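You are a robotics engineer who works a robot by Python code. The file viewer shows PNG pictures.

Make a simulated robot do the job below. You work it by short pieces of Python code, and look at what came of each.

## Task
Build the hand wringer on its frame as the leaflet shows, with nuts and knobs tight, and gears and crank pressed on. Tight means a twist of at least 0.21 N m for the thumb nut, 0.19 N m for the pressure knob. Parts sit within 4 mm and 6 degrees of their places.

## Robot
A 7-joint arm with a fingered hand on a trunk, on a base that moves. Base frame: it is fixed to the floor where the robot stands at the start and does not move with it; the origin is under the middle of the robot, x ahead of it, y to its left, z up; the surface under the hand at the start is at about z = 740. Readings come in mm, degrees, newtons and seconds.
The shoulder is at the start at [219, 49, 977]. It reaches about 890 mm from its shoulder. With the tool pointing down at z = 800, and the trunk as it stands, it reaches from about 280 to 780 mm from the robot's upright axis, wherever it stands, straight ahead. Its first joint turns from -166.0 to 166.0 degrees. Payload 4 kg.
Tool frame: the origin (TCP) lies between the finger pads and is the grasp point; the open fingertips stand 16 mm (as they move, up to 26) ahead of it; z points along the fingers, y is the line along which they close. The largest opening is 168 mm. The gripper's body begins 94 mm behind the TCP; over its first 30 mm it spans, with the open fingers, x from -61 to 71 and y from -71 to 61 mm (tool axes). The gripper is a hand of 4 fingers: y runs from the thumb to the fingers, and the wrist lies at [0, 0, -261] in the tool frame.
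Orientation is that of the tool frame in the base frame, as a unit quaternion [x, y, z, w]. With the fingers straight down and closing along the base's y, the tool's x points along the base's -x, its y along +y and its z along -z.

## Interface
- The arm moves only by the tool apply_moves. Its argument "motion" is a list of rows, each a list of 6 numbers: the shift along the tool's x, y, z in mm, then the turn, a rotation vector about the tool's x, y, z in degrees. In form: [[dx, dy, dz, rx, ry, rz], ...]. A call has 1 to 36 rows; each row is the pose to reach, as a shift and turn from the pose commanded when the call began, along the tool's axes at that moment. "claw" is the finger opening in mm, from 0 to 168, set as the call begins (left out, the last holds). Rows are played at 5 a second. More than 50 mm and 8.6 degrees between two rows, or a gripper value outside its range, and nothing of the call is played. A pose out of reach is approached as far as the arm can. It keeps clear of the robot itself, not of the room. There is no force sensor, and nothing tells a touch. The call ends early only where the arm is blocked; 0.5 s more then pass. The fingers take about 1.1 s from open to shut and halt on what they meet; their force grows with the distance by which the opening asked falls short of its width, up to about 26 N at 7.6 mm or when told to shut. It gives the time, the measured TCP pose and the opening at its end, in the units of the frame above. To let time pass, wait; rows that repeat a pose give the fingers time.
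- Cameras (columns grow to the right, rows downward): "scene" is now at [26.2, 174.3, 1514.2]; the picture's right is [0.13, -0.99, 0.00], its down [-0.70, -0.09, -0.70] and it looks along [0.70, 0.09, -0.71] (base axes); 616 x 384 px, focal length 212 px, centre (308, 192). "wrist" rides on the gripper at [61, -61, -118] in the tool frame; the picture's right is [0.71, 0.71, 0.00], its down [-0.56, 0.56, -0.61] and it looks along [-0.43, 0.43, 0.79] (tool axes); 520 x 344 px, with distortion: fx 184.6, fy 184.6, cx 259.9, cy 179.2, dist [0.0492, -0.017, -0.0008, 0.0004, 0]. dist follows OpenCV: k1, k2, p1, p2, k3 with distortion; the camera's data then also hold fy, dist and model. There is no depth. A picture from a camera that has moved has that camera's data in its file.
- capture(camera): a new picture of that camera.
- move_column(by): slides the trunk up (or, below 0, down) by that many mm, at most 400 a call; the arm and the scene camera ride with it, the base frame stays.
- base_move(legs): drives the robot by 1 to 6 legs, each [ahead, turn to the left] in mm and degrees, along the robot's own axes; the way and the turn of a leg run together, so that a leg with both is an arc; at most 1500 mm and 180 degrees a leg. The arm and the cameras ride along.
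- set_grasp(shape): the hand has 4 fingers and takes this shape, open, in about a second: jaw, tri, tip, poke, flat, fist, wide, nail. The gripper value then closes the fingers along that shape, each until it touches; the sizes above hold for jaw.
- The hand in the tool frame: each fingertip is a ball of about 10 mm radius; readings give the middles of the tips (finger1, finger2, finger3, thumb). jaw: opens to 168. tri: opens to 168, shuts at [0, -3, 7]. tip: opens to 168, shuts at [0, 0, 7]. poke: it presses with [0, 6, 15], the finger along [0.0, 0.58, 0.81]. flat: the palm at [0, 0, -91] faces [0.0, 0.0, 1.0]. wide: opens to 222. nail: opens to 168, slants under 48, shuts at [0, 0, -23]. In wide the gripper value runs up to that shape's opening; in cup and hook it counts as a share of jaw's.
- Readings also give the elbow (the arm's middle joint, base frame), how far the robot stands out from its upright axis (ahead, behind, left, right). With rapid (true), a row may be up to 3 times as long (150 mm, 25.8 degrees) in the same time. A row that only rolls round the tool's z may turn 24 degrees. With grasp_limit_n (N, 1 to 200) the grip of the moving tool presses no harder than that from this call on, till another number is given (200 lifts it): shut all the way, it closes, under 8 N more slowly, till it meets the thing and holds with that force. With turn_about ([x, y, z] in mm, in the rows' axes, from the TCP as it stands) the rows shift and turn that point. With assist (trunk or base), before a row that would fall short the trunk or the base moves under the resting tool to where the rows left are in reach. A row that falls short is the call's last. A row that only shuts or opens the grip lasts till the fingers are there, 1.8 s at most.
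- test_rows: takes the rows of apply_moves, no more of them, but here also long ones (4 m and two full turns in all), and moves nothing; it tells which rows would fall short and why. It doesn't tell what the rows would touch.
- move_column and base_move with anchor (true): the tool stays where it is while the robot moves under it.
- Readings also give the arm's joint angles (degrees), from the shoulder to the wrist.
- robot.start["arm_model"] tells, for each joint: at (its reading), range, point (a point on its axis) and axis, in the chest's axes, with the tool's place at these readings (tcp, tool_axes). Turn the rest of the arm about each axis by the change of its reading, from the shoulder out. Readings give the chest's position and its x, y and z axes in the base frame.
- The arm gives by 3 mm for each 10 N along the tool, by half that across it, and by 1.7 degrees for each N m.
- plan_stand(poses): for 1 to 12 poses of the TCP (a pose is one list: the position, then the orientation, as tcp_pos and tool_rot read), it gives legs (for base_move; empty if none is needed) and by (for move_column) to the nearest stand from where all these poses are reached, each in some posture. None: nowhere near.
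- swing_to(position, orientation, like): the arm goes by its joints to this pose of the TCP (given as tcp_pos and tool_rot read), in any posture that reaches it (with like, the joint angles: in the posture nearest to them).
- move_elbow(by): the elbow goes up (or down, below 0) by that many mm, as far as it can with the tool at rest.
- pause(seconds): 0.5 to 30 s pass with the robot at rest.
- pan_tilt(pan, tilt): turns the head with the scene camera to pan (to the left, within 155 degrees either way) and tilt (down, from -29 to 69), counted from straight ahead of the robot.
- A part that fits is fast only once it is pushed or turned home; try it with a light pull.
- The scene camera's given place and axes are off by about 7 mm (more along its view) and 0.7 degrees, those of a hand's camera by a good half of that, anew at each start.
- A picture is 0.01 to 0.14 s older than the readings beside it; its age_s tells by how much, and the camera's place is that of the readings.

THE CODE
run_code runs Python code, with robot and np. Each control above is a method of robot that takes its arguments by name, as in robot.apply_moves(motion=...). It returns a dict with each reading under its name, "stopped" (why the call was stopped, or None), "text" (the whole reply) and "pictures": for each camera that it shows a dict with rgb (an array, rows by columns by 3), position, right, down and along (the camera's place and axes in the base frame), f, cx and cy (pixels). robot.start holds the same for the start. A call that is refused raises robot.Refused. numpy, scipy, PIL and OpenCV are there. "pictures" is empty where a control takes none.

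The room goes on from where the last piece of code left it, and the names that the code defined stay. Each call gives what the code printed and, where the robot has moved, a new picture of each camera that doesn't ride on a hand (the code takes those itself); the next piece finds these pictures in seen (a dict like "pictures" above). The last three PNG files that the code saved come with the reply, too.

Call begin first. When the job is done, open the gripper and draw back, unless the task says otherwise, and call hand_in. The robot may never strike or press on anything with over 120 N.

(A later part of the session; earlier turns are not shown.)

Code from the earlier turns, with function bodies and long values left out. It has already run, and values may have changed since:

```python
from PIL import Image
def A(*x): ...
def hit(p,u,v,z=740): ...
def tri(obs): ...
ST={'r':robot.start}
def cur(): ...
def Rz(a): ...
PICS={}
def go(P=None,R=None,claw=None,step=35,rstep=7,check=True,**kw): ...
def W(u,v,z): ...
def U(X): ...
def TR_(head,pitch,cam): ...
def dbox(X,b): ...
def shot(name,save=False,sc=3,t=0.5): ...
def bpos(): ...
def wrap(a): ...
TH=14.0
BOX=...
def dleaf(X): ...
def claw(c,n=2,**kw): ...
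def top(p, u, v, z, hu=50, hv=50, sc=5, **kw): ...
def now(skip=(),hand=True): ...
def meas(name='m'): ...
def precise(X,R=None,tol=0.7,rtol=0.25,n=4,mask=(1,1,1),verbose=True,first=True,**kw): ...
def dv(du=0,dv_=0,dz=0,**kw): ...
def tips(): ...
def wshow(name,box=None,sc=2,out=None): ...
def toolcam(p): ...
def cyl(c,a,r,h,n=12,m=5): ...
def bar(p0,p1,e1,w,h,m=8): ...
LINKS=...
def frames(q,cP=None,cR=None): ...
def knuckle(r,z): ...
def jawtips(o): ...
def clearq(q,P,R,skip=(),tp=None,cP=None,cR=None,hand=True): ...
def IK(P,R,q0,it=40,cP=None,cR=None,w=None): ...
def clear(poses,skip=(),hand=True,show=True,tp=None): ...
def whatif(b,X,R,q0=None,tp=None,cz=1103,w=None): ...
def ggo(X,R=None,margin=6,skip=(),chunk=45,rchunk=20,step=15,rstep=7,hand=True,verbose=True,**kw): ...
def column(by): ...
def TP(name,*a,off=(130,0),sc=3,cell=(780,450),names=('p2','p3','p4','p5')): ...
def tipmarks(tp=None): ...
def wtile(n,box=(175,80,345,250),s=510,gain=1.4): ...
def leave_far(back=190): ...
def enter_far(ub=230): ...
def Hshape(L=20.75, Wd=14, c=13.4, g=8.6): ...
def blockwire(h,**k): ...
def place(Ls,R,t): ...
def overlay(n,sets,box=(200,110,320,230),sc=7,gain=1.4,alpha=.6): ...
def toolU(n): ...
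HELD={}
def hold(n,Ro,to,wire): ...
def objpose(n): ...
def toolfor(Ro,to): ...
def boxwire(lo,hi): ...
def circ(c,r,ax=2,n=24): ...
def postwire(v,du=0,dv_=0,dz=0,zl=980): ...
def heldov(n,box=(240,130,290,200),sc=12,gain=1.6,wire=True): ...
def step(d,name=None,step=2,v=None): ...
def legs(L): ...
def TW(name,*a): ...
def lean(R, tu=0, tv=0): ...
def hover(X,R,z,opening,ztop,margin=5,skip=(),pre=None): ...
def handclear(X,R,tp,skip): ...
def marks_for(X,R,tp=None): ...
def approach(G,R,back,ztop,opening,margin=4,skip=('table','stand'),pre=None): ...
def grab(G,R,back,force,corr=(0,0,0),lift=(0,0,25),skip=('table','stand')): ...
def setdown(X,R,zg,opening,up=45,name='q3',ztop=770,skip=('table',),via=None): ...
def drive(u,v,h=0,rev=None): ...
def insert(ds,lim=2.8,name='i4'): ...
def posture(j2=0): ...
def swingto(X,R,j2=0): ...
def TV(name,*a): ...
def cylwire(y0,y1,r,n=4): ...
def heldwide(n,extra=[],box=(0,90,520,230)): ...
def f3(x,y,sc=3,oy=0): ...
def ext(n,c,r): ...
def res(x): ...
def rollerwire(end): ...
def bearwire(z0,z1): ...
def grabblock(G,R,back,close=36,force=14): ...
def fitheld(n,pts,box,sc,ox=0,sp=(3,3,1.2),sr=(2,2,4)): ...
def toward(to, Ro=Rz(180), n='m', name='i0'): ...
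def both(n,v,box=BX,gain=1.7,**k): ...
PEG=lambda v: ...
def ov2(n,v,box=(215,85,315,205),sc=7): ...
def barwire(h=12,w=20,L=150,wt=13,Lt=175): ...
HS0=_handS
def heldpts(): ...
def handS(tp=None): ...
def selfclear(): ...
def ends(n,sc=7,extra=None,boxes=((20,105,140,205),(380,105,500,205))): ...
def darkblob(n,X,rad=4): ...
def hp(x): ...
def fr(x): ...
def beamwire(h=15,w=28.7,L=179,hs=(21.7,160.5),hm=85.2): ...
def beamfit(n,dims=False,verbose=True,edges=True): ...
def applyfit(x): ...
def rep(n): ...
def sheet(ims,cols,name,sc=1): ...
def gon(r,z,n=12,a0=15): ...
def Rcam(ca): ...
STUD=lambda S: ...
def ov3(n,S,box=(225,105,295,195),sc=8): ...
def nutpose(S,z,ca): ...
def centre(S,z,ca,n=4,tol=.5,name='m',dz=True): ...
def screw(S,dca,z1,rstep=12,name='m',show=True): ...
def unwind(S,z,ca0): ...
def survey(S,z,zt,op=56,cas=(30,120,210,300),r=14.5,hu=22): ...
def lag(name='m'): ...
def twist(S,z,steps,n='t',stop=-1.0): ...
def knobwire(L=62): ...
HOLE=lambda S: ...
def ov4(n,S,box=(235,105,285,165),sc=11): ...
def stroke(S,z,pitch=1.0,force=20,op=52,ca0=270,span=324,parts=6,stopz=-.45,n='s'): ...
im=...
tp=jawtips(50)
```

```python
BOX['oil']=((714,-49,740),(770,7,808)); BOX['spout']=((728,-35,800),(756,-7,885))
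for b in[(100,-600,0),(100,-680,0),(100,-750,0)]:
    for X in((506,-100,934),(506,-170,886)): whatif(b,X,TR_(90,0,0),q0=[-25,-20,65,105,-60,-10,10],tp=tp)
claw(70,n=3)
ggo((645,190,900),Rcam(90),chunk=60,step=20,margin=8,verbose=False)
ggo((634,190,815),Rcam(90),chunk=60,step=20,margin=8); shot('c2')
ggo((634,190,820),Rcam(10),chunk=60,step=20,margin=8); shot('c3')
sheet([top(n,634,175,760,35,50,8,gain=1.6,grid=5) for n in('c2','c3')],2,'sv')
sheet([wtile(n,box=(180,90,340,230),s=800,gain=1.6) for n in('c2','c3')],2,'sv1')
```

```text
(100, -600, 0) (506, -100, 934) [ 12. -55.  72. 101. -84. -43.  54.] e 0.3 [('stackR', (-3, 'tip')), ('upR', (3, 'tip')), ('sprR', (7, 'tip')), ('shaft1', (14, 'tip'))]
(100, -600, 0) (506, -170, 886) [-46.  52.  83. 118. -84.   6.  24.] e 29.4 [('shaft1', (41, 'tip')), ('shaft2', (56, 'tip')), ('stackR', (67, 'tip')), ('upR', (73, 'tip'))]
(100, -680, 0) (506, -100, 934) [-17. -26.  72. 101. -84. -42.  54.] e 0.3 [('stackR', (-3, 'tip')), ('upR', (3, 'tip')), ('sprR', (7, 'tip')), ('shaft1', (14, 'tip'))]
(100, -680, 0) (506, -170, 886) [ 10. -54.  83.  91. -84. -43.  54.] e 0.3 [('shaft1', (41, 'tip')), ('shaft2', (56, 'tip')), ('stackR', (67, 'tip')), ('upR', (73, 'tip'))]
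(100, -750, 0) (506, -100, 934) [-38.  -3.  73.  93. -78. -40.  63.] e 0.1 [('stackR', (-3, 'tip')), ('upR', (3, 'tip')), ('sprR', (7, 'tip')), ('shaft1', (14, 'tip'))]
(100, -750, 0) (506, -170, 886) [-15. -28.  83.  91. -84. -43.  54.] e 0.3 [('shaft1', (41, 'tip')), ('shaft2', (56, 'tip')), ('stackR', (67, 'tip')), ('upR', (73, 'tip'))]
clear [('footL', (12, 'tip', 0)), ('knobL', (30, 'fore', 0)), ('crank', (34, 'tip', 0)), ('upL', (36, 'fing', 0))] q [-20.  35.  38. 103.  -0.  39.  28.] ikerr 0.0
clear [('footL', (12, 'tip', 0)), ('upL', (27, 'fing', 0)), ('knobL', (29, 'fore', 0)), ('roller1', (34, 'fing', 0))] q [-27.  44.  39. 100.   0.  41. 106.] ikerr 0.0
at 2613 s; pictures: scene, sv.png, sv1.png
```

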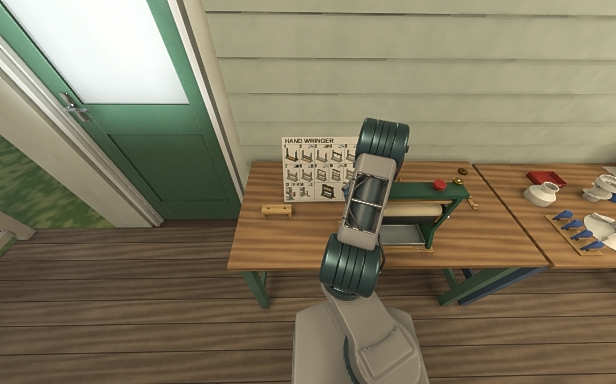

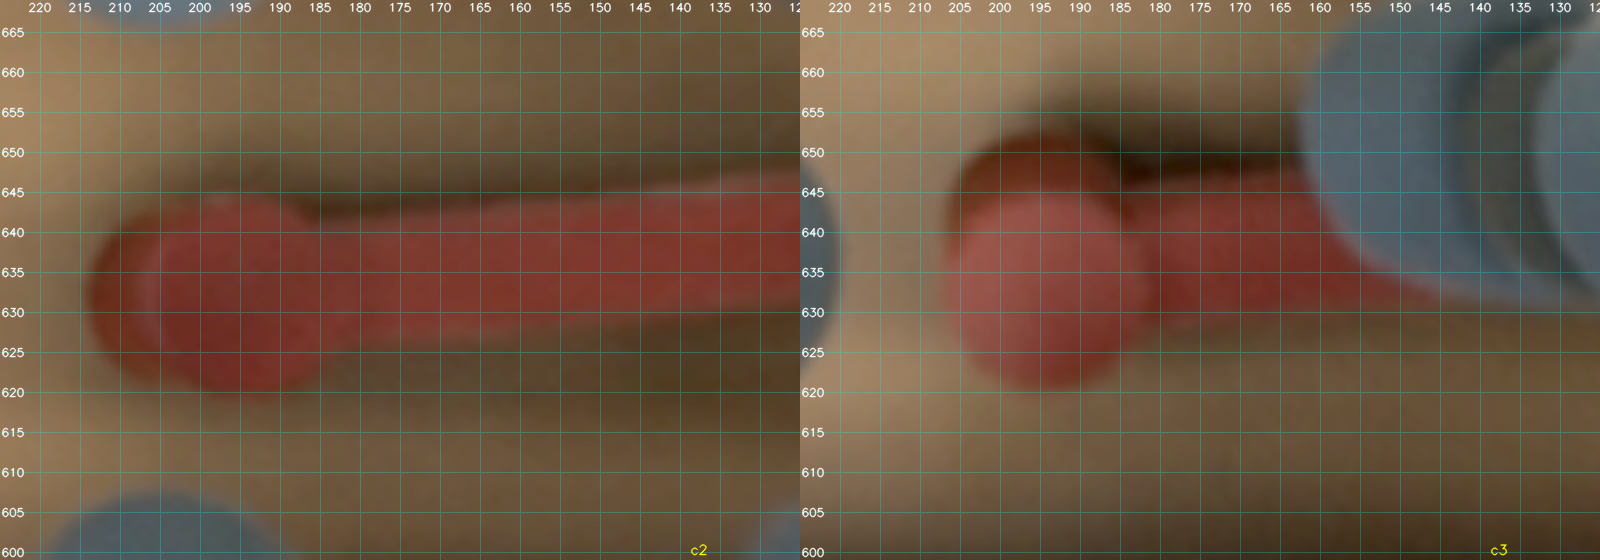

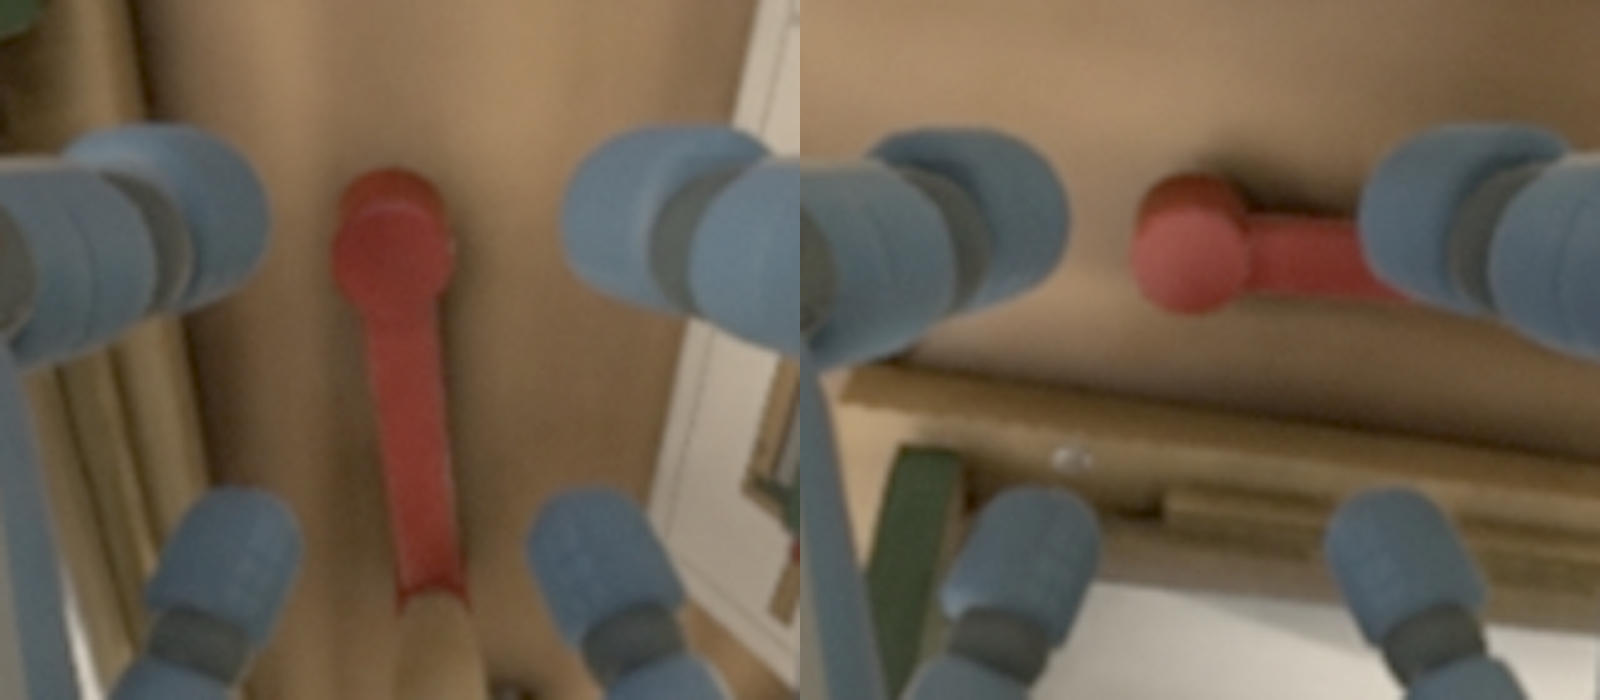

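```python
ggo((645,190,930),Rcam(60),chunk=60,step=20,margin=8,verbose=False)
def wi(b,X,R,q0,cz=1100,tp=None,w=None):
    cP=W(b[0],b[1],cz);cR=Rz(TH+b[2]); q,e=IK(W(*X),R,q0,150,cP,cR,w)
    F=frames(q,cP,cR); out=[]
    for i,n,pts in LINKS:
        Y=(pts@F[i][0].T+F[i][1])@Rz(TH)
        out+=[(round(float((dleaf(Y) if k=='leaf' else dbox(Y,BOX[k])).min())),n,k) for k in list(BOX)+['leaf']]
    print(b,cz,X,q.round().astype(int).tolist(),'e %.1f'%e,sorted(out)[:3]); return q
def a0(b,X): return -wrap(np.degrees(np.arctan2(X[1]-b[1],X[0]-b[0]))-b[2])
for b in[(140,194,0),(120,194,0),(120,400,0),(120,500,0),(60,550,0)]:
    X=(632,194.5,759); wi(b,X,Rcam(90),[a0(b,X),0,40,100,0,40,30])
for b in[(140,10,0),(140,-170,0),(110,-350,0),(140,-300,0)]:
    X=(659.5,9.5,759); wi(b,X,Rcam(90),[a0(b,X),0,40,100,0,40,60])
for cz in(1100,1000,900,820):
  for b in[(50,-650,0),(50,-750,0)]:
    for X in((506,-100,934),(506,-170,886)): wi(b,X,TR_(90,0,0),[-35,0,55,100,-60,-20,30],cz=cz,w=[1,.3,1,1,1,1,1])
```

```text
(140, 194, 0) 1100 (632, 194.5, 759) [-2, 3, 35, 135, 0, 10, 44] e 0.0 [(36, 'fore', 'beamF'), (41, 'fore', 'knobL'), (44, 'shoulder', 'nutL')]
(120, 194, 0) 1100 (632, 194.5, 759) [-2, 3, 36, 130, 0, 13, 44] e 0.2 [(33, 'fore', 'beamF'), (37, 'fore', 'knobL'), (46, 'fore', 'upL')]
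(120, 400, 0) 1100 (632, 194.5, 759) [25, -1, 41, 119, 0, 20, 21] e 0.0 [(20, 'fore', 'beamF'), (21, 'fore', 'knobL'), (45, 'fore', 'upL')]
(120, 500, 0) 1100 (632, 194.5, 759) [35, -2, 46, 106, 0, 28, 12] e 0.0 [(13, 'fore', 'beamF'), (22, 'fore', 'knobL'), (40, 'fore', 'upL')]
(60, 550, 0) 1100 (632, 194.5, 759) [36, -2, 58, 81, 0, 42, 11] e 0.0 [(2, 'fore', 'beamF'), (21, 'fore', 'knobL'), (25, 'fore', 'upL')]
(140, 10, 0) 1100 (659.5, 9.5, 759) [2, -3, 37, 128, 0, 15, 46] e 0.1 [(46, 'link1', 'beamF'), (54, 'link1', 'roller1'), (54, 'link1', 'roller2')]
(140, -170, 0) 1100 (659.5, 9.5, 759) [-22, 0, 40, 120, 0, 20, 66] e 0.0 [(46, 'fore', 'beamF'), (48, 'fore', 'knobR'), (58, 'fore', 'nutR')]
(110, -350, 0) 1100 (659.5, 9.5, 759) [-38, 2, 55, 87, 0, 38, 81] e 0.0 [(24, 'fore', 'nutR'), (26, 'fore', 'beamF'), (31, 'fore', 'knobR')]
(140, -300, 0) 1100 (659.5, 9.5, 759) [-35, 2, 47, 104, 0, 29, 78] e 0.3 [(35, 'fore', 'beamF'), (38, 'fore', 'knobR'), (41, 'fore', 'nutR')]
(50, -650, 0) 1100 (506, -100, 934) [-25, -4, 72, 101, -84, -28, 52] e 18.8 [(139, 'j6', 'table'), (154, 'fore', 'table'), (158, 'fore', 'rack')]
(50, -650, 0) 1100 (506, -170, 886) [-18, -2, 83, 103, -84, -20, 39] e 60.5 [(85, 'j6', 'table'), (100, 'fore', 'table'), (134, 'j6', 'rack')]
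(50, -750, 0) 1100 (506, -100, 934) [-38, 1, 75, 83, -74, -34, 72] e 0.0 [(136, 'j6', 'table'), (157, 'fore', 'table'), (173, 'j6', 'rack')]
(50, -750, 0) 1100 (506, -170, 886) [-30, 0, 83, 87, -84, -30, 56] e 2.2 [(93, 'j6', 'table'), (106, 'fore', 'table'), (135, 'j6', 'rack')]
(50, -650, 0) 1000 (506, -100, 934) [-28, 1, 51, 114, -82, -26, 62] e 0.0 [(95, 'link1', 'table'), (139, 'j6', 'table'), (153, 'fore', 'table')]
(50, -650, 0) 1000 (506, -170, 886) [-16, -4, 61, 119, -84, -21, 45] e 45.2 [(86, 'link1', 'table'), (88, 'j6', 'table'), (108, 'fore', 'table')]
(50, -750, 0) 1000 (506, -100, 934) [-38, 1, 55, 95, -69, -31, 81] e 0.0 [(107, 'link1', 'table'), (136, 'j6', 'table'), (157, 'chest', 'table')]
(50, -750, 0) 1000 (506, -170, 886) [-31, 1, 62, 104, -82, -29, 61] e 0.0 [(91, 'j6', 'table'), (99, 'link1', 'table'), (106, 'fore', 'table')]
(50, -650, 0) 900 (506, -100, 934) [-28, 1, 30, 117, -74, -23, 81] e 0.0 [(67, 'link1', 'table'), (127, 'shoulder', 'table'), (135, 'j6', 'table')]
(50, -650, 0) 900 (506, -170, 886) [-19, 0, 37, 127, -84, -19, 61] e 4.0 [(55, 'link1', 'table'), (90, 'j6', 'table'), (101, 'fore', 'table')]
(50, -750, 0) 900 (506, -100, 934) [-38, 1, 37, 99, -62, -26, 96] e 0.0 [(83, 'link1', 'table'), (132, 'shoulder', 'table'), (137, 'j6', 'table')]
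(50, -750, 0) 900 (506, -170, 886) [-31, 1, 41, 112, -75, -27, 76] e 0.1 [(72, 'link1', 'table'), (88, 'j6', 'table'), (105, 'fore', 'table')]
(50, -650, 0) 820 (506, -100, 934) [-29, 1, 17, 113, -68, -17, 98] e 0.0 [(68, 'link1', 'table'), (72, 'shoulder', 'table'), (90, 'upper', 'table')]
(50, -650, 0) 820 (506, -170, 886) [-20, 1, 20, 126, -79, -16, 80] e 0.0 [(56, 'link1', 'table'), (69, 'shoulder', 'table'), (85, 'upper', 'table')]
(50, -750, 0) 820 (506, -100, 934) [-39, 1, 27, 95, -57, -19, 109] e 0.0 [(81, 'shoulder', 'table'), (84, 'link1', 'table'), (99, 'upper', 'table')]
(50, -750, 0) 820 (506, -170, 886) [-32, 1, 27, 111, -68, -22, 92] e 0.2 [(73, 'link1', 'table'), (74, 'shoulder', 'table'), (88, 'j6', 'table')]
at 2616 s; pictures: scene
```

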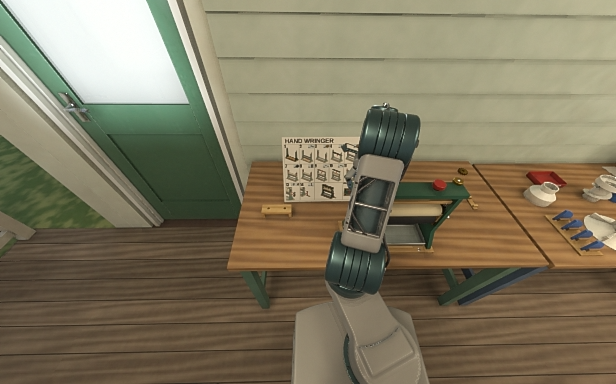

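```python
CAN=A(742,-21); HND=A(643.3,81.5)
def cylw(c,r,zs): return [circ((c[0],c[1],z),r) for z in zs]
wires=cylw(CAN,26,(741,800))+cylw(HND,11,(760,831))+cylw((659.5,9.5),25,(741,753))
sheet([overlay(n,[(wires,(0,255,255))],box=b,sc=7,gain=1.6,alpha=.4) for n,b in(('c0',(195,80,305,215)),('c1',(235,90,345,225)))],2,'sv')
def cylclear(X,R,op):
    S=HS0(jawtips(op)); Y=np.array([s[0] for s in S])@(Rz(-TH)@R).T+A(X); rr=A([s[1] for s in S]); out=[]
    for nm,c,r,z in(('can',CAN,26,808),('cone',CAN,12,835),('spout',CAN,6,885),('handle',HND,11.5,832)):
        d=np.hypot(np.maximum(np.hypot(*(Y[:,:2]-c).T)-r,0),np.maximum(Y[:,2]-z,0))-rr; out.append((nm,round(float(d.min()),1),S[d.argmin()][2]))
    return out
for ca in range(70,101,5): print(ca,cylclear((659.5,9.5,758.5),Rcam(ca),60))
wi((130,194,0),(659.5,9.5,759),Rcam(85),[20,0,40,110,0,30,30])
```

```text
70 [('can', 24.2, 'fing'), ('cone', 36.2, 'palm'), ('spout', 34.0, 'palm'), ('handle', -7.5, 'fing')]
75 [('can', 18.2, 'fing'), ('cone', 32.2, 'fing'), ('spout', 34.3, 'palm'), ('handle', -1.5, 'fing')]
80 [('can', 12.2, 'fing'), ('cone', 26.2, 'fing'), ('spout', 32.2, 'fing'), ('handle', 4.5, 'fing')]
85 [('can', 6.2, 'fing'), ('cone', 20.2, 'fing'), ('spout', 26.2, 'fing'), ('handle', 10.5, 'fing')]
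90 [('can', 0.3, 'fing'), ('cone', 14.3, 'fing'), ('spout', 20.3, 'fing'), ('handle', 16.0, 'fing')]
95 [('can', -5.3, 'fing'), ('cone', 8.7, 'fing'), ('spout', 14.7, 'fing'), ('handle', 21.3, 'fing')]
100 [('can', -10.5, 'fing'), ('cone', 3.5, 'fing'), ('spout', 9.5, 'fing'), ('handle', 26.2, 'fing')]
(130, 194, 0) 1100 (659.5, 9.5, 759) [21, 0, 41, 117, 0, 21, 28] e 0.0 [(44, 'fore', 'beamF'), (45, 'fore', 'knobR'), (57, 'upper', 'knobL')]
at 2616 s; pictures: sv.png
```

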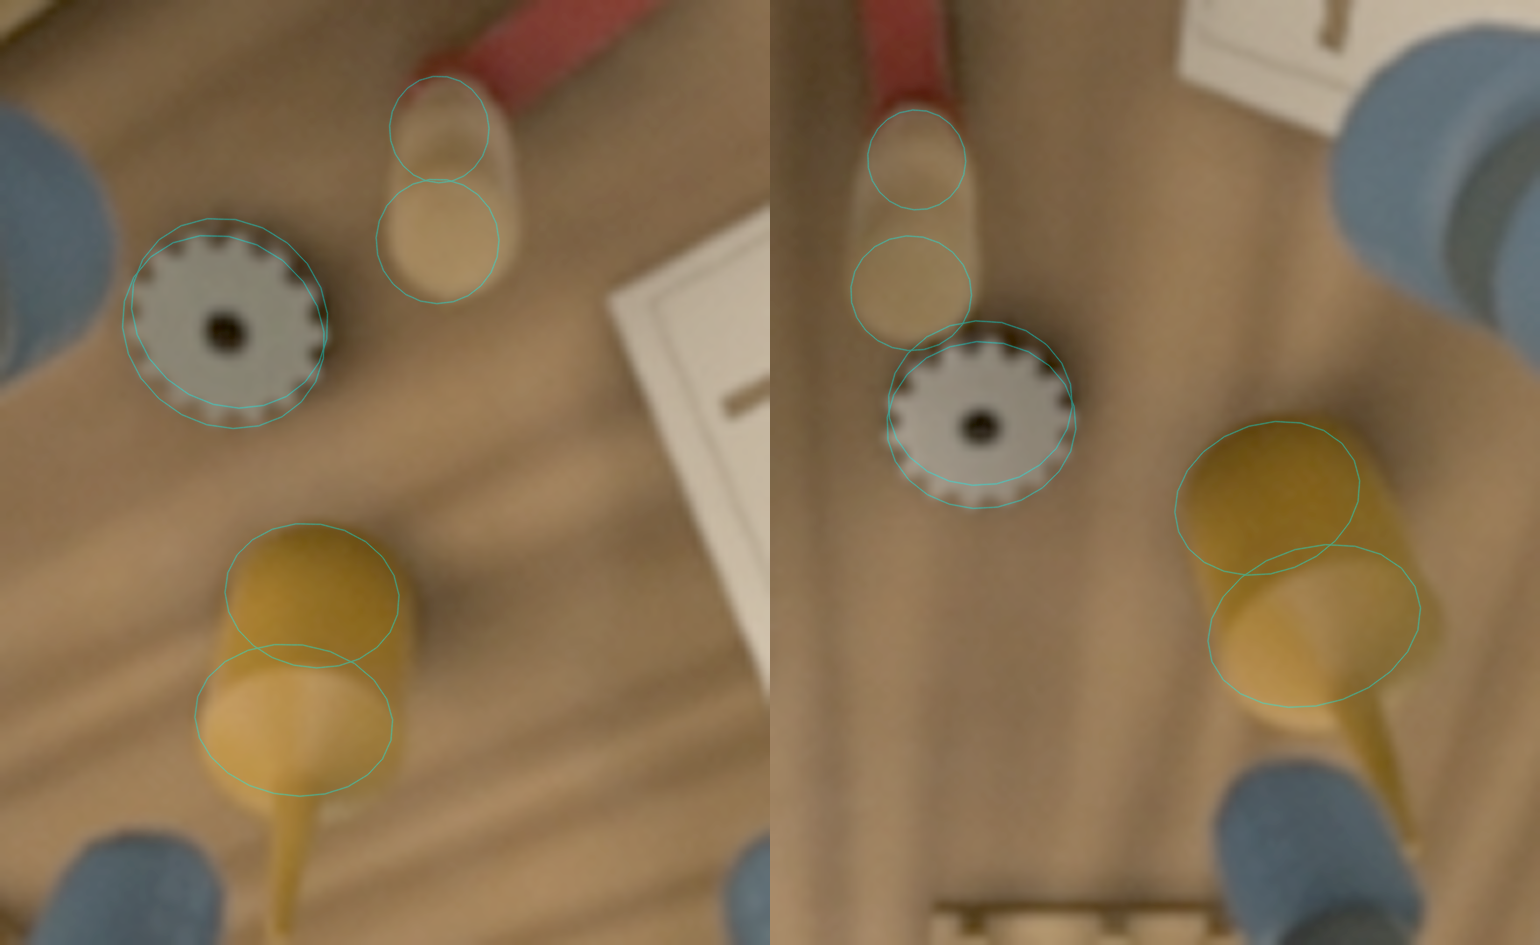

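```python
CAN=A(745,-20); HND=A(644.5,82.5)
ggo((645,190,1000),Rcam(120),chunk=60,step=20,margin=8,verbose=False)
ggo((640,200,1110),TR_(0,82,150),chunk=60,step=20,margin=8,verbose=False)
ggo((560,230,1135),TR_(0,80,180),chunk=60,step=20,margin=8,verbose=False)
u0,v0,h0=bpos()
swingto((u0+450,v0,1135),TR_(h0,80,180))
drive(35,190,0,rev=True)
u0,v0,h0=bpos(); legs([[128-u0,0]]); now()
```

```text
like [ -3.  -0. -31. 117.   5.  84. -47.] 0.1 clear 42
t 2624.9 tcp [ 412.6  368.  1135.4] err [0.8 0.2 0.4] rot err 0.2 grip 70.2 J [-4.8, 3.3, -30.8, 116.9, 4.5, 83.9, -48.3] 
t 2634.7 tcp [ 423.5  308.7 1136.5] err [-1.   0.4  1.2] rot err 0.4 grip 70.2 J [-4.5, 3.3, -30.5, 116.5, 4.2, 84.1, -48.3] 
stand [ 31.7 191.3  -0.6]
base [-15.5, 193.3, 13.4] -> [83.9, 217.1, 13.3] None stands out [512.0, 260.0, 267.0, 267.0]
t 2636.7 tcp [ 519.   330.8 1135.1] err [ 0.5 -0.2  0.3] rot err 0.0 grip 70.2 J [-4.6, 3.3, -30.8, 116.9, 4.2, 84.0, -48.3] 
stand [133.8 190.3  -0.7]
clear [('knobL', (49, 'tip', 0)), ('nutL', (52, 'shoulder', 0)), ('beamF', (54, 'link1', 0)), ('upL', (58, 'link1', 0))] q [ -5.   5. -31. 117.   5.  84. -49.] ikerr 0.3
at 2637 s; pictures: scene
```

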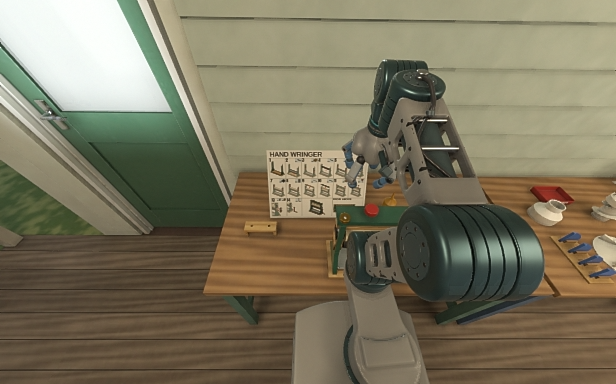

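```python
claw(60)
Rg=Rcam(84); SK=('table','stand','oil','crankh','crank','gearG')
ggo((655,90,1115),TR_(0,82,150),chunk=60,step=20,margin=8,verbose=False)
ggo((660,30,1020),Rcam(100),chunk=60,step=20,margin=8,verbose=False)
ggo((659.5,9.5,900),Rg,chunk=60,step=20,margin=6); shot('g0')
ggo((659.5,9.5,850),Rg,chunk=60,step=12,margin=6,skip=SK); precise((659.5,9.5,845),Rg,n=3); PICS['g1']=PICS['m']
print(cylclear((659.5,9.5,845),Rg,60))
sheet([top(n,660,10,753,35,35,9,gain=1.3,grid=5) for n in('g0','g1')],2,'sv'); wshow('g1')
```

```text
clear [('spout', (34, 'tip', 0)), ('beamF', (43, 'shoulder', 0)), ('knobL', (49, 'shoulder', 0)), ('nutL', (52, 'shoulder', 0))] q [ 11.  14.  16. 118.   0.  46.  25.] ikerr 0.0
clear [('spout', (17, 'fing', 0)), ('beamF', (43, 'shoulder', 0)), ('knobL', (49, 'shoulder', 0)), ('nutL', (52, 'shoulder', 0))] q [ 11.  14.  24. 120.   0.  37.  25.] ikerr 0.0
at [660.    9.7 845.3] err [0.5 0.2 0.3] rot [0.02, 0.12, 0.08] iters 1 cmd off [-1.2 -0.2  1.6]
[('can', 35.3, 'tip'), ('cone', 36.4, 'tip'), ('spout', 30.5, 'fing'), ('handle', 22.0, 'tip')]
at 2651 s; pictures: scene, sv.png, g1.png
```

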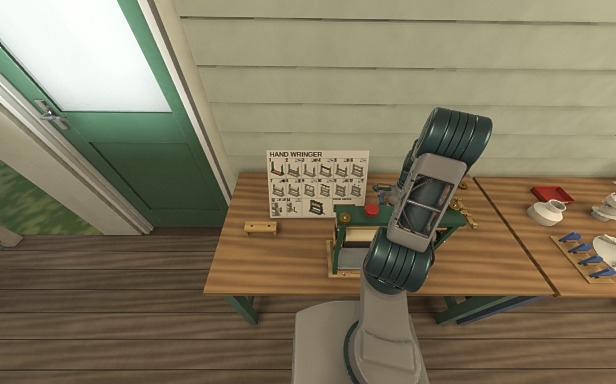

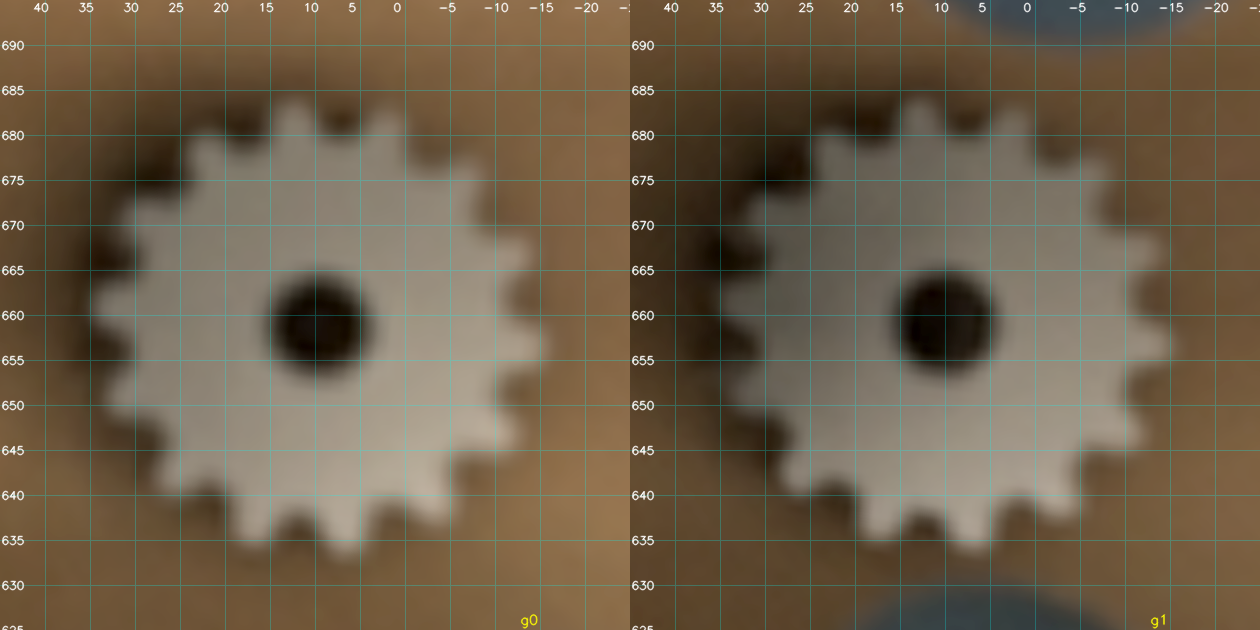

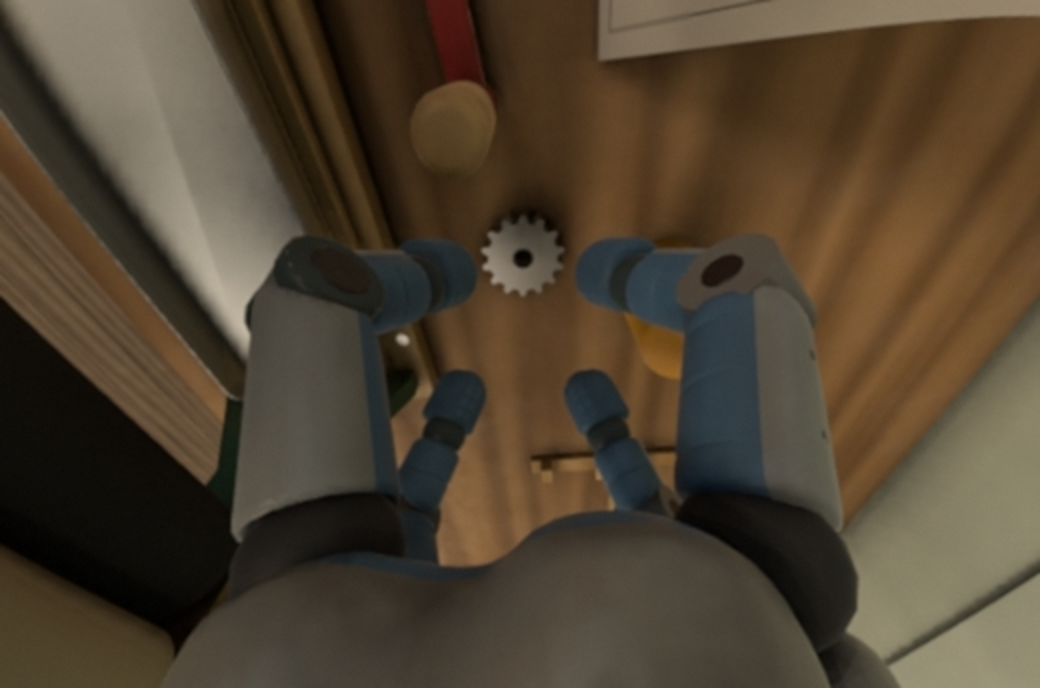

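```python
G=(659.2,9.8,758.5)
ggo((G[0],G[1],800),Rg,step=8,margin=6,skip=SK); shot('g2'); print(cylclear(U(cur()[0]),Rg,60))
ggo((G[0],G[1],764),Rg,step=6,margin=6,skip=SK); precise(G,Rg,first=False,n=3,tol=0.6); shot('q0',t=0); print(cylclear(U(cur()[0]),Rg,60))
r=claw(0,n=5,grasp_limit_n=16); print(r['grip_width'],r['fingertips']); meas('q1'); print(tips())
dv(0,0,25,step=5,quiet=True); meas('q2'); print(ST['r']['grip_width'],ST['r']['fingertips'])
def gearline(z,a0=0):
    pts=[]
    for k in range(14):
        for da,r_ in((-7.5,20.7),(-3,25),(3,25),(7.5,20.7)): a=np.radians(a0+k*360/14+da); pts.append((r_*np.cos(a),r_*np.sin(a),z))
    return np.array(pts+pts[:1])
GEAR=[gearline(11.5),circ((0,0,0),25),circ((0,0,11.5),6),circ((0,0,0),6)]
hold('q1',Rz(6.2),(659.2,9.8,741.3),GEAR); HELD['chk']=True; print(HELD['t'])
sheet([heldov(n,box=(215,115,305,205),sc=6.5) for n in('q0','q1','q2')],3,'sv')
```

```text
clear [('spout', (14, 'fing', 0)), ('footR', (34, 'fing', 0)), ('beamF', (43, 'shoulder', 0)), ('base', (45, 'tip', 0))] q [ 11.  14.  32. 119.   0.  29.  25.] ikerr 0.0
[('can', 17.1, 'tip'), ('cone', 24.4, 'fing'), ('spout', 29.8, 'fing'), ('handle', 12.2, 'tip')]
clear [('spout', (15, 'fing', 0)), ('base', (28, 'tip', 0)), ('footR', (32, 'fing', 0)), ('leaf', (36, 'fing', 0))] q [ 11.  14.  39. 118.   0.  23.  25.] ikerr 0.0
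at [659.2  10.1 759.5] err [0.  0.3 1. ] rot [-0.0, 0.07, 0.1] iters 2 cmd off [ 0.2  0.2 -0.5]
[('can', 11.6, 'fing'), ('cone', 25.6, 'fing'), ('spout', 31.6, 'fing'), ('handle', 11.8, 'fing')]
40.5 [[28.6, 0.0, 6.1], [0.3, 29.3, 6.2], [-28.9, -0.1, 7.6], [0.5, -27.7, 6.7]]
[[680.4  27.6 753.1]
 [677.  -13.  753.1]
 [635.7  -8.6 751.8]
 [641.2  31.4 752.6]]
40.6 [[28.6, 0.0, 6.1], [0.3, 29.3, 6.2], [-28.9, -0.1, 7.6], [0.5, -27.7, 6.7]]
[-0.3  0.3 17.9]
at 2663 s; pictures: scene, sv.png
```

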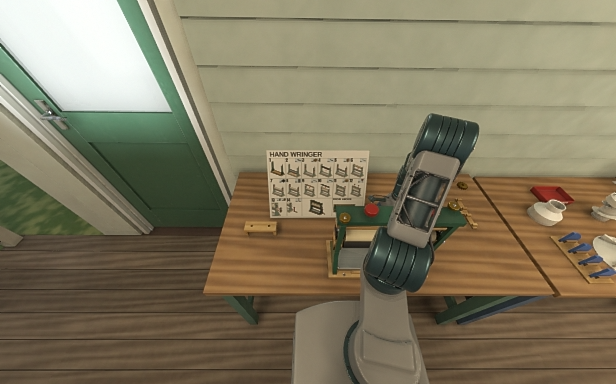

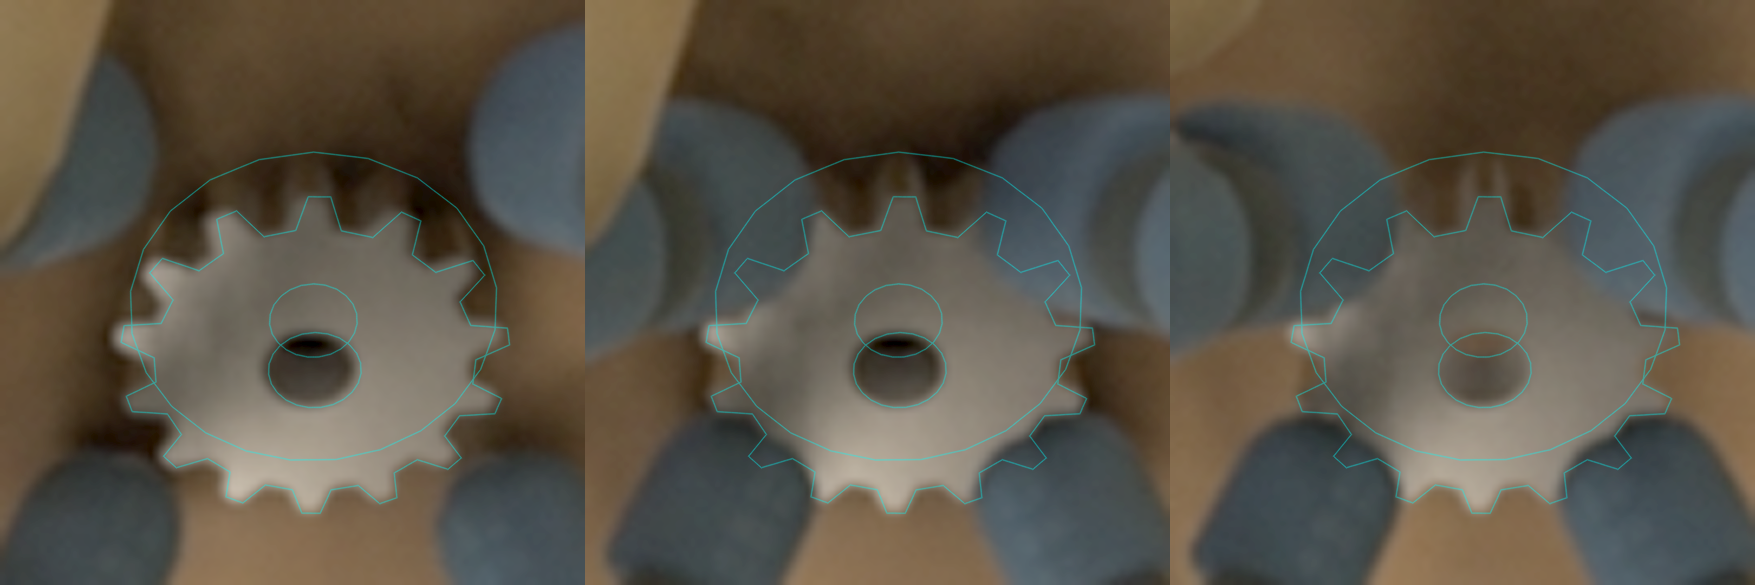

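```python
dv(0,0,-21,step=6,quiet=True); dv(0,0,-4.3,step=2,quiet=True); print(U(meas()[0]))
claw(52,n=3); dv(0,0,-2.2,step=2,quiet=True); print(U(meas('q0')[0]),tips())
r=claw(0,n=5,grasp_limit_n=18); print(r['grip_width'],r['fingertips']); meas('q1'); print(tips())
dv(0,0,25,step=5,quiet=True); meas('q2'); print(ST['r']['grip_width'],ST['r']['fingertips'])
hold('q1',Rz(6.2),(659.2,9.8,741.3),GEAR); print(HELD['t'])
sheet([heldov(n,box=(215,115,305,205),sc=6.5) for n in('q0','q1','q2')],3,'sv')
```

```text
[659.5   9.9 758.6]
[659.1   9.6 757. ] [[683.9  30.3 750.2]
 [680.1 -16.2 750.9]
 [632.  -12.6 749.8]
 [637.9  34.5 750. ]]
40.6 [[28.0, 0.0, 6.0], [0.3, 28.1, 7.0], [-29.0, 0.2, 6.5], [0.2, -28.4, 6.2]]
[[681.5  26.6 752.5]
 [677.6 -12.7 751.6]
 [637.3  -9.4 752. ]
 [642.   31.2 752.2]]
40.6 [[28.0, 0.0, 6.0], [0.3, 28.1, 7.0], [-29.0, 0.2, 6.5], [0.2, -28.4, 6.2]]
[ 0.  -1.4 17.3]
at 2673 s; pictures: scene, sv.png
```

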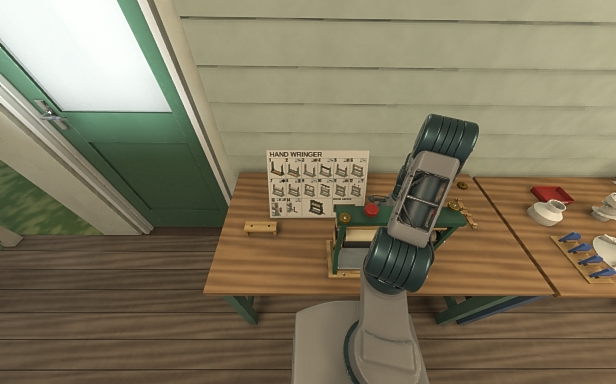

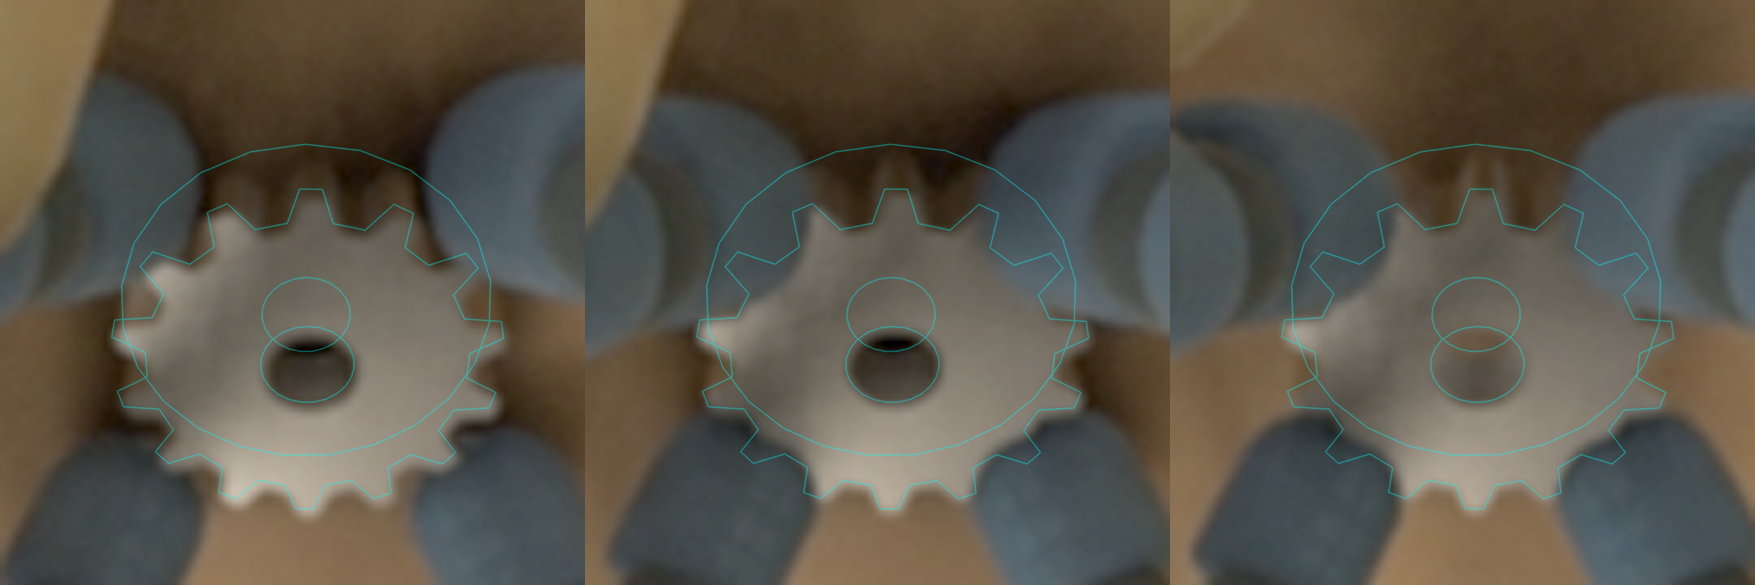

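```python
HELD['t']=A(-.5,-.4,17.3); BOX.pop('gearG'); SK=('table','stand','oil','crankh','crank')
ggo((659.3,9.8,900),Rg,step=12,margin=6,skip=SK,verbose=False)
ggo((660,30,1020),Rcam(100),chunk=60,step=20,margin=8,verbose=False)
ggo((655,90,1115),TR_(0,82,150),chunk=60,step=20,margin=8,verbose=False)
u0,v0,h0=bpos()
ggo((u0+460,v0-5,1135),TR_(0,80,180),chunk=60,step=20,margin=8)
meas('q3'); print(ST['r']['grip_width'],ST['r']['fingertips'])
sheet([heldov(n,box=(215,115,305,205),sc=6.5) for n in('q2','q3')],2,'sv')
```

```text
clear [('nutL', (50, 'shoulder', 0)), ('beamF', (53, 'link1', 0)), ('roller1', (61, 'link1', 0)), ('roller2', (61, 'link1', 0))] q [  1.  -1. -28. 115.  -3.  84. -43.] ikerr 0.1
40.7 [[28.0, 0.0, 6.0], [0.1, 28.8, 5.7], [-29.0, 0.2, 6.5], [0.2, -28.4, 6.2]]
at 2686 s; pictures: scene, sv.png
```

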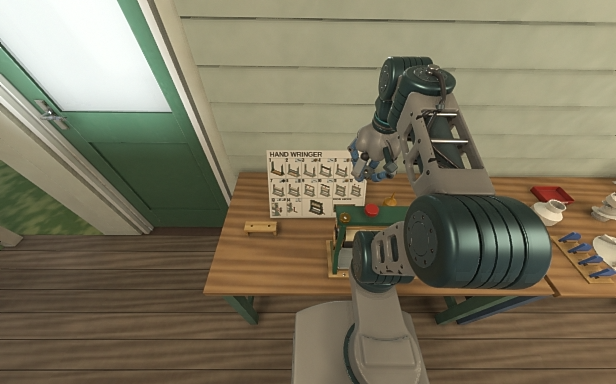

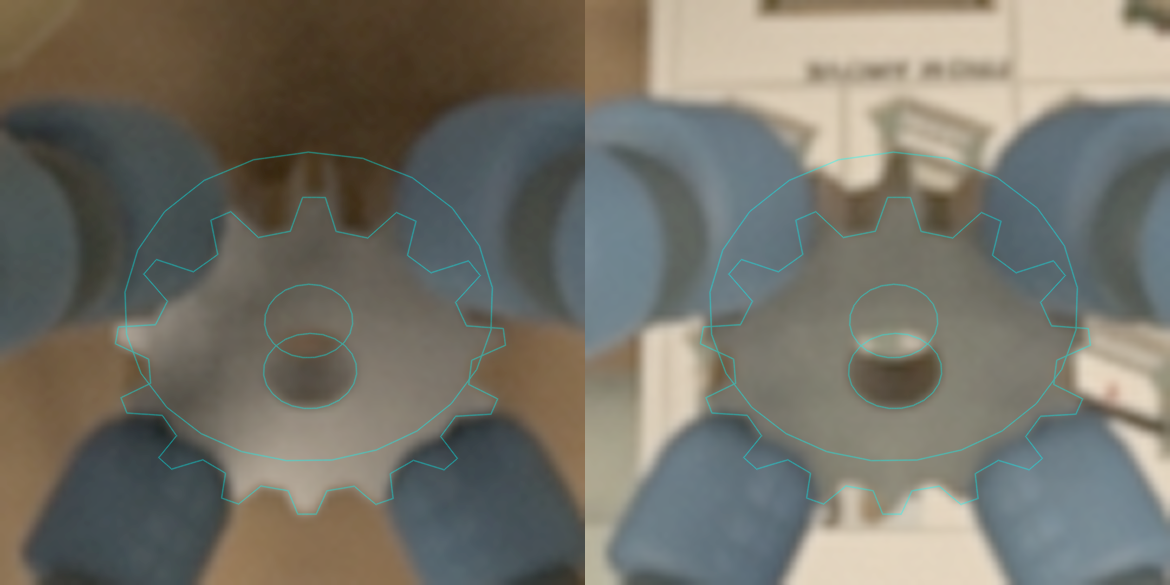

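```python
legs([[-105,0]])
drive(30,-790,0,rev=False)
meas('q3'); print(ST['r']['grip_width'],ST['r']['fingertips'])
sheet([heldov('q3',box=(215,115,305,205),sc=6.5)],1,'sv'); wshow('q3')
```

```text
base [83.7, 217.0, 13.3] -> [-19.5, 191.5, 13.3] None stands out [517.0, 255.0, 267.0, 267.0]
t 2689.0 tcp [ 427.6  299.2 1135.3] err [ 0.2  0.1 -0.5] rot err 0.0 grip 40.7 J [0.1, 0.6, -28.6, 115.1, -2.0, 83.5, -44.3] 
stand [ 27.5 190.5  -0.7]
t 2707.9 tcp [ 666.5 -646.6 1135.6] err [0. 0. 0.] rot err 0.0 grip 41.1 J [0.3, 0.4, -28.7, 115.3, -2.2, 83.5, -44.1] 
stand [  28.1 -786.7   -0.3]
41.1 [[26.6, 0.0, 5.7], [-0.2, 28.9, 6.5], [-29.0, 0.2, 6.5], [0.2, -28.4, 6.2]]
at 2708 s; pictures: scene, sv.png, q3.png
```

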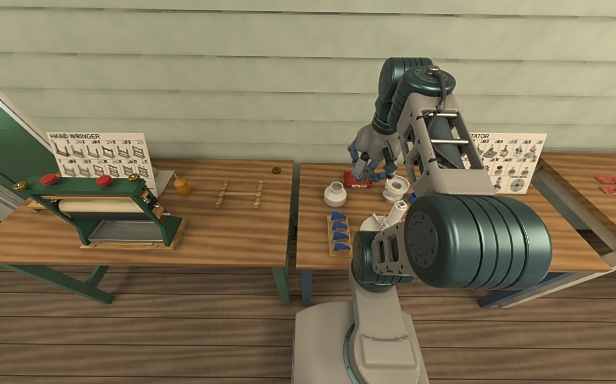

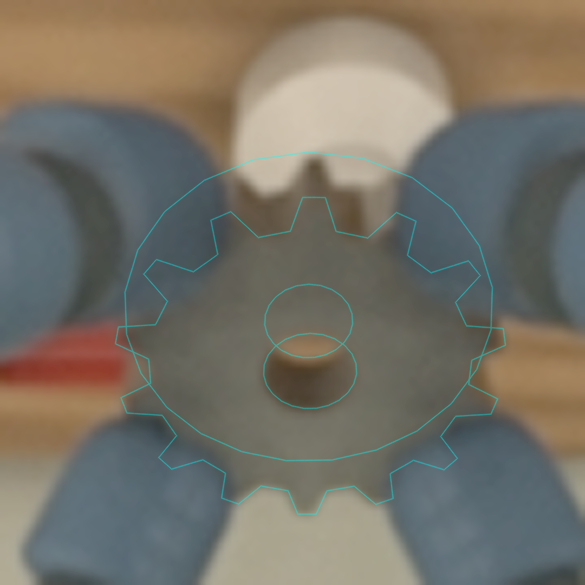

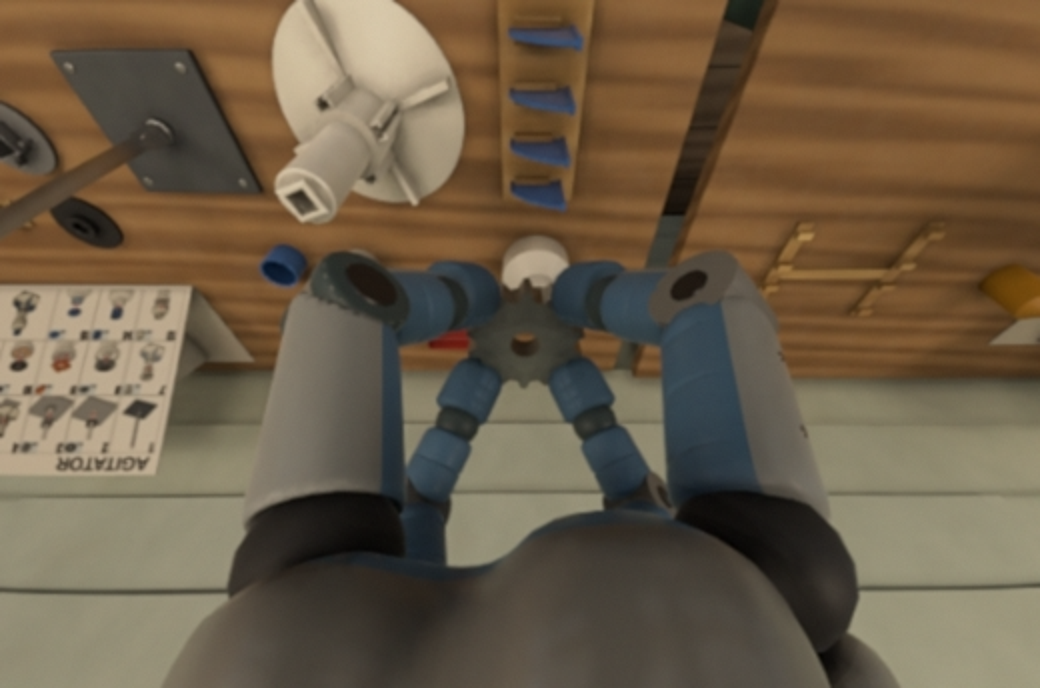

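```python
ps=seen['scene']
X,e=tri([(ps,401.5,206.5),(PICS['q3'],152,98)]); print('agitator top',U(X),e)
for uv in((152,65),(76,66),(270,10),(270,100),(267,130)): print(uv,U(hit(PICS['q3'],*uv,745)))
Image.fromarray(ps['rgb'][120:290,290:480]).resize((1140,1020),Image.BICUBIC).save('sv.png')
print(ST['r']['chest position'])
```

```text
agitator top [ 511.1 -950.9  960.1] [0.5275451640087218, 1.2582513236560722]
(152, 65) [  534.4 -1037.4   745. ]
(76, 66) [  539.8 -1212.3   745. ]
(270, 10) [ 437.3 -767.6  745. ]
(270, 100) [ 612.5 -758.6  745. ]
(267, 130) [ 705.2 -763.1  745. ]
[219.6, -758.0, 1092.2]
at 2708 s; pictures: sv.png
```

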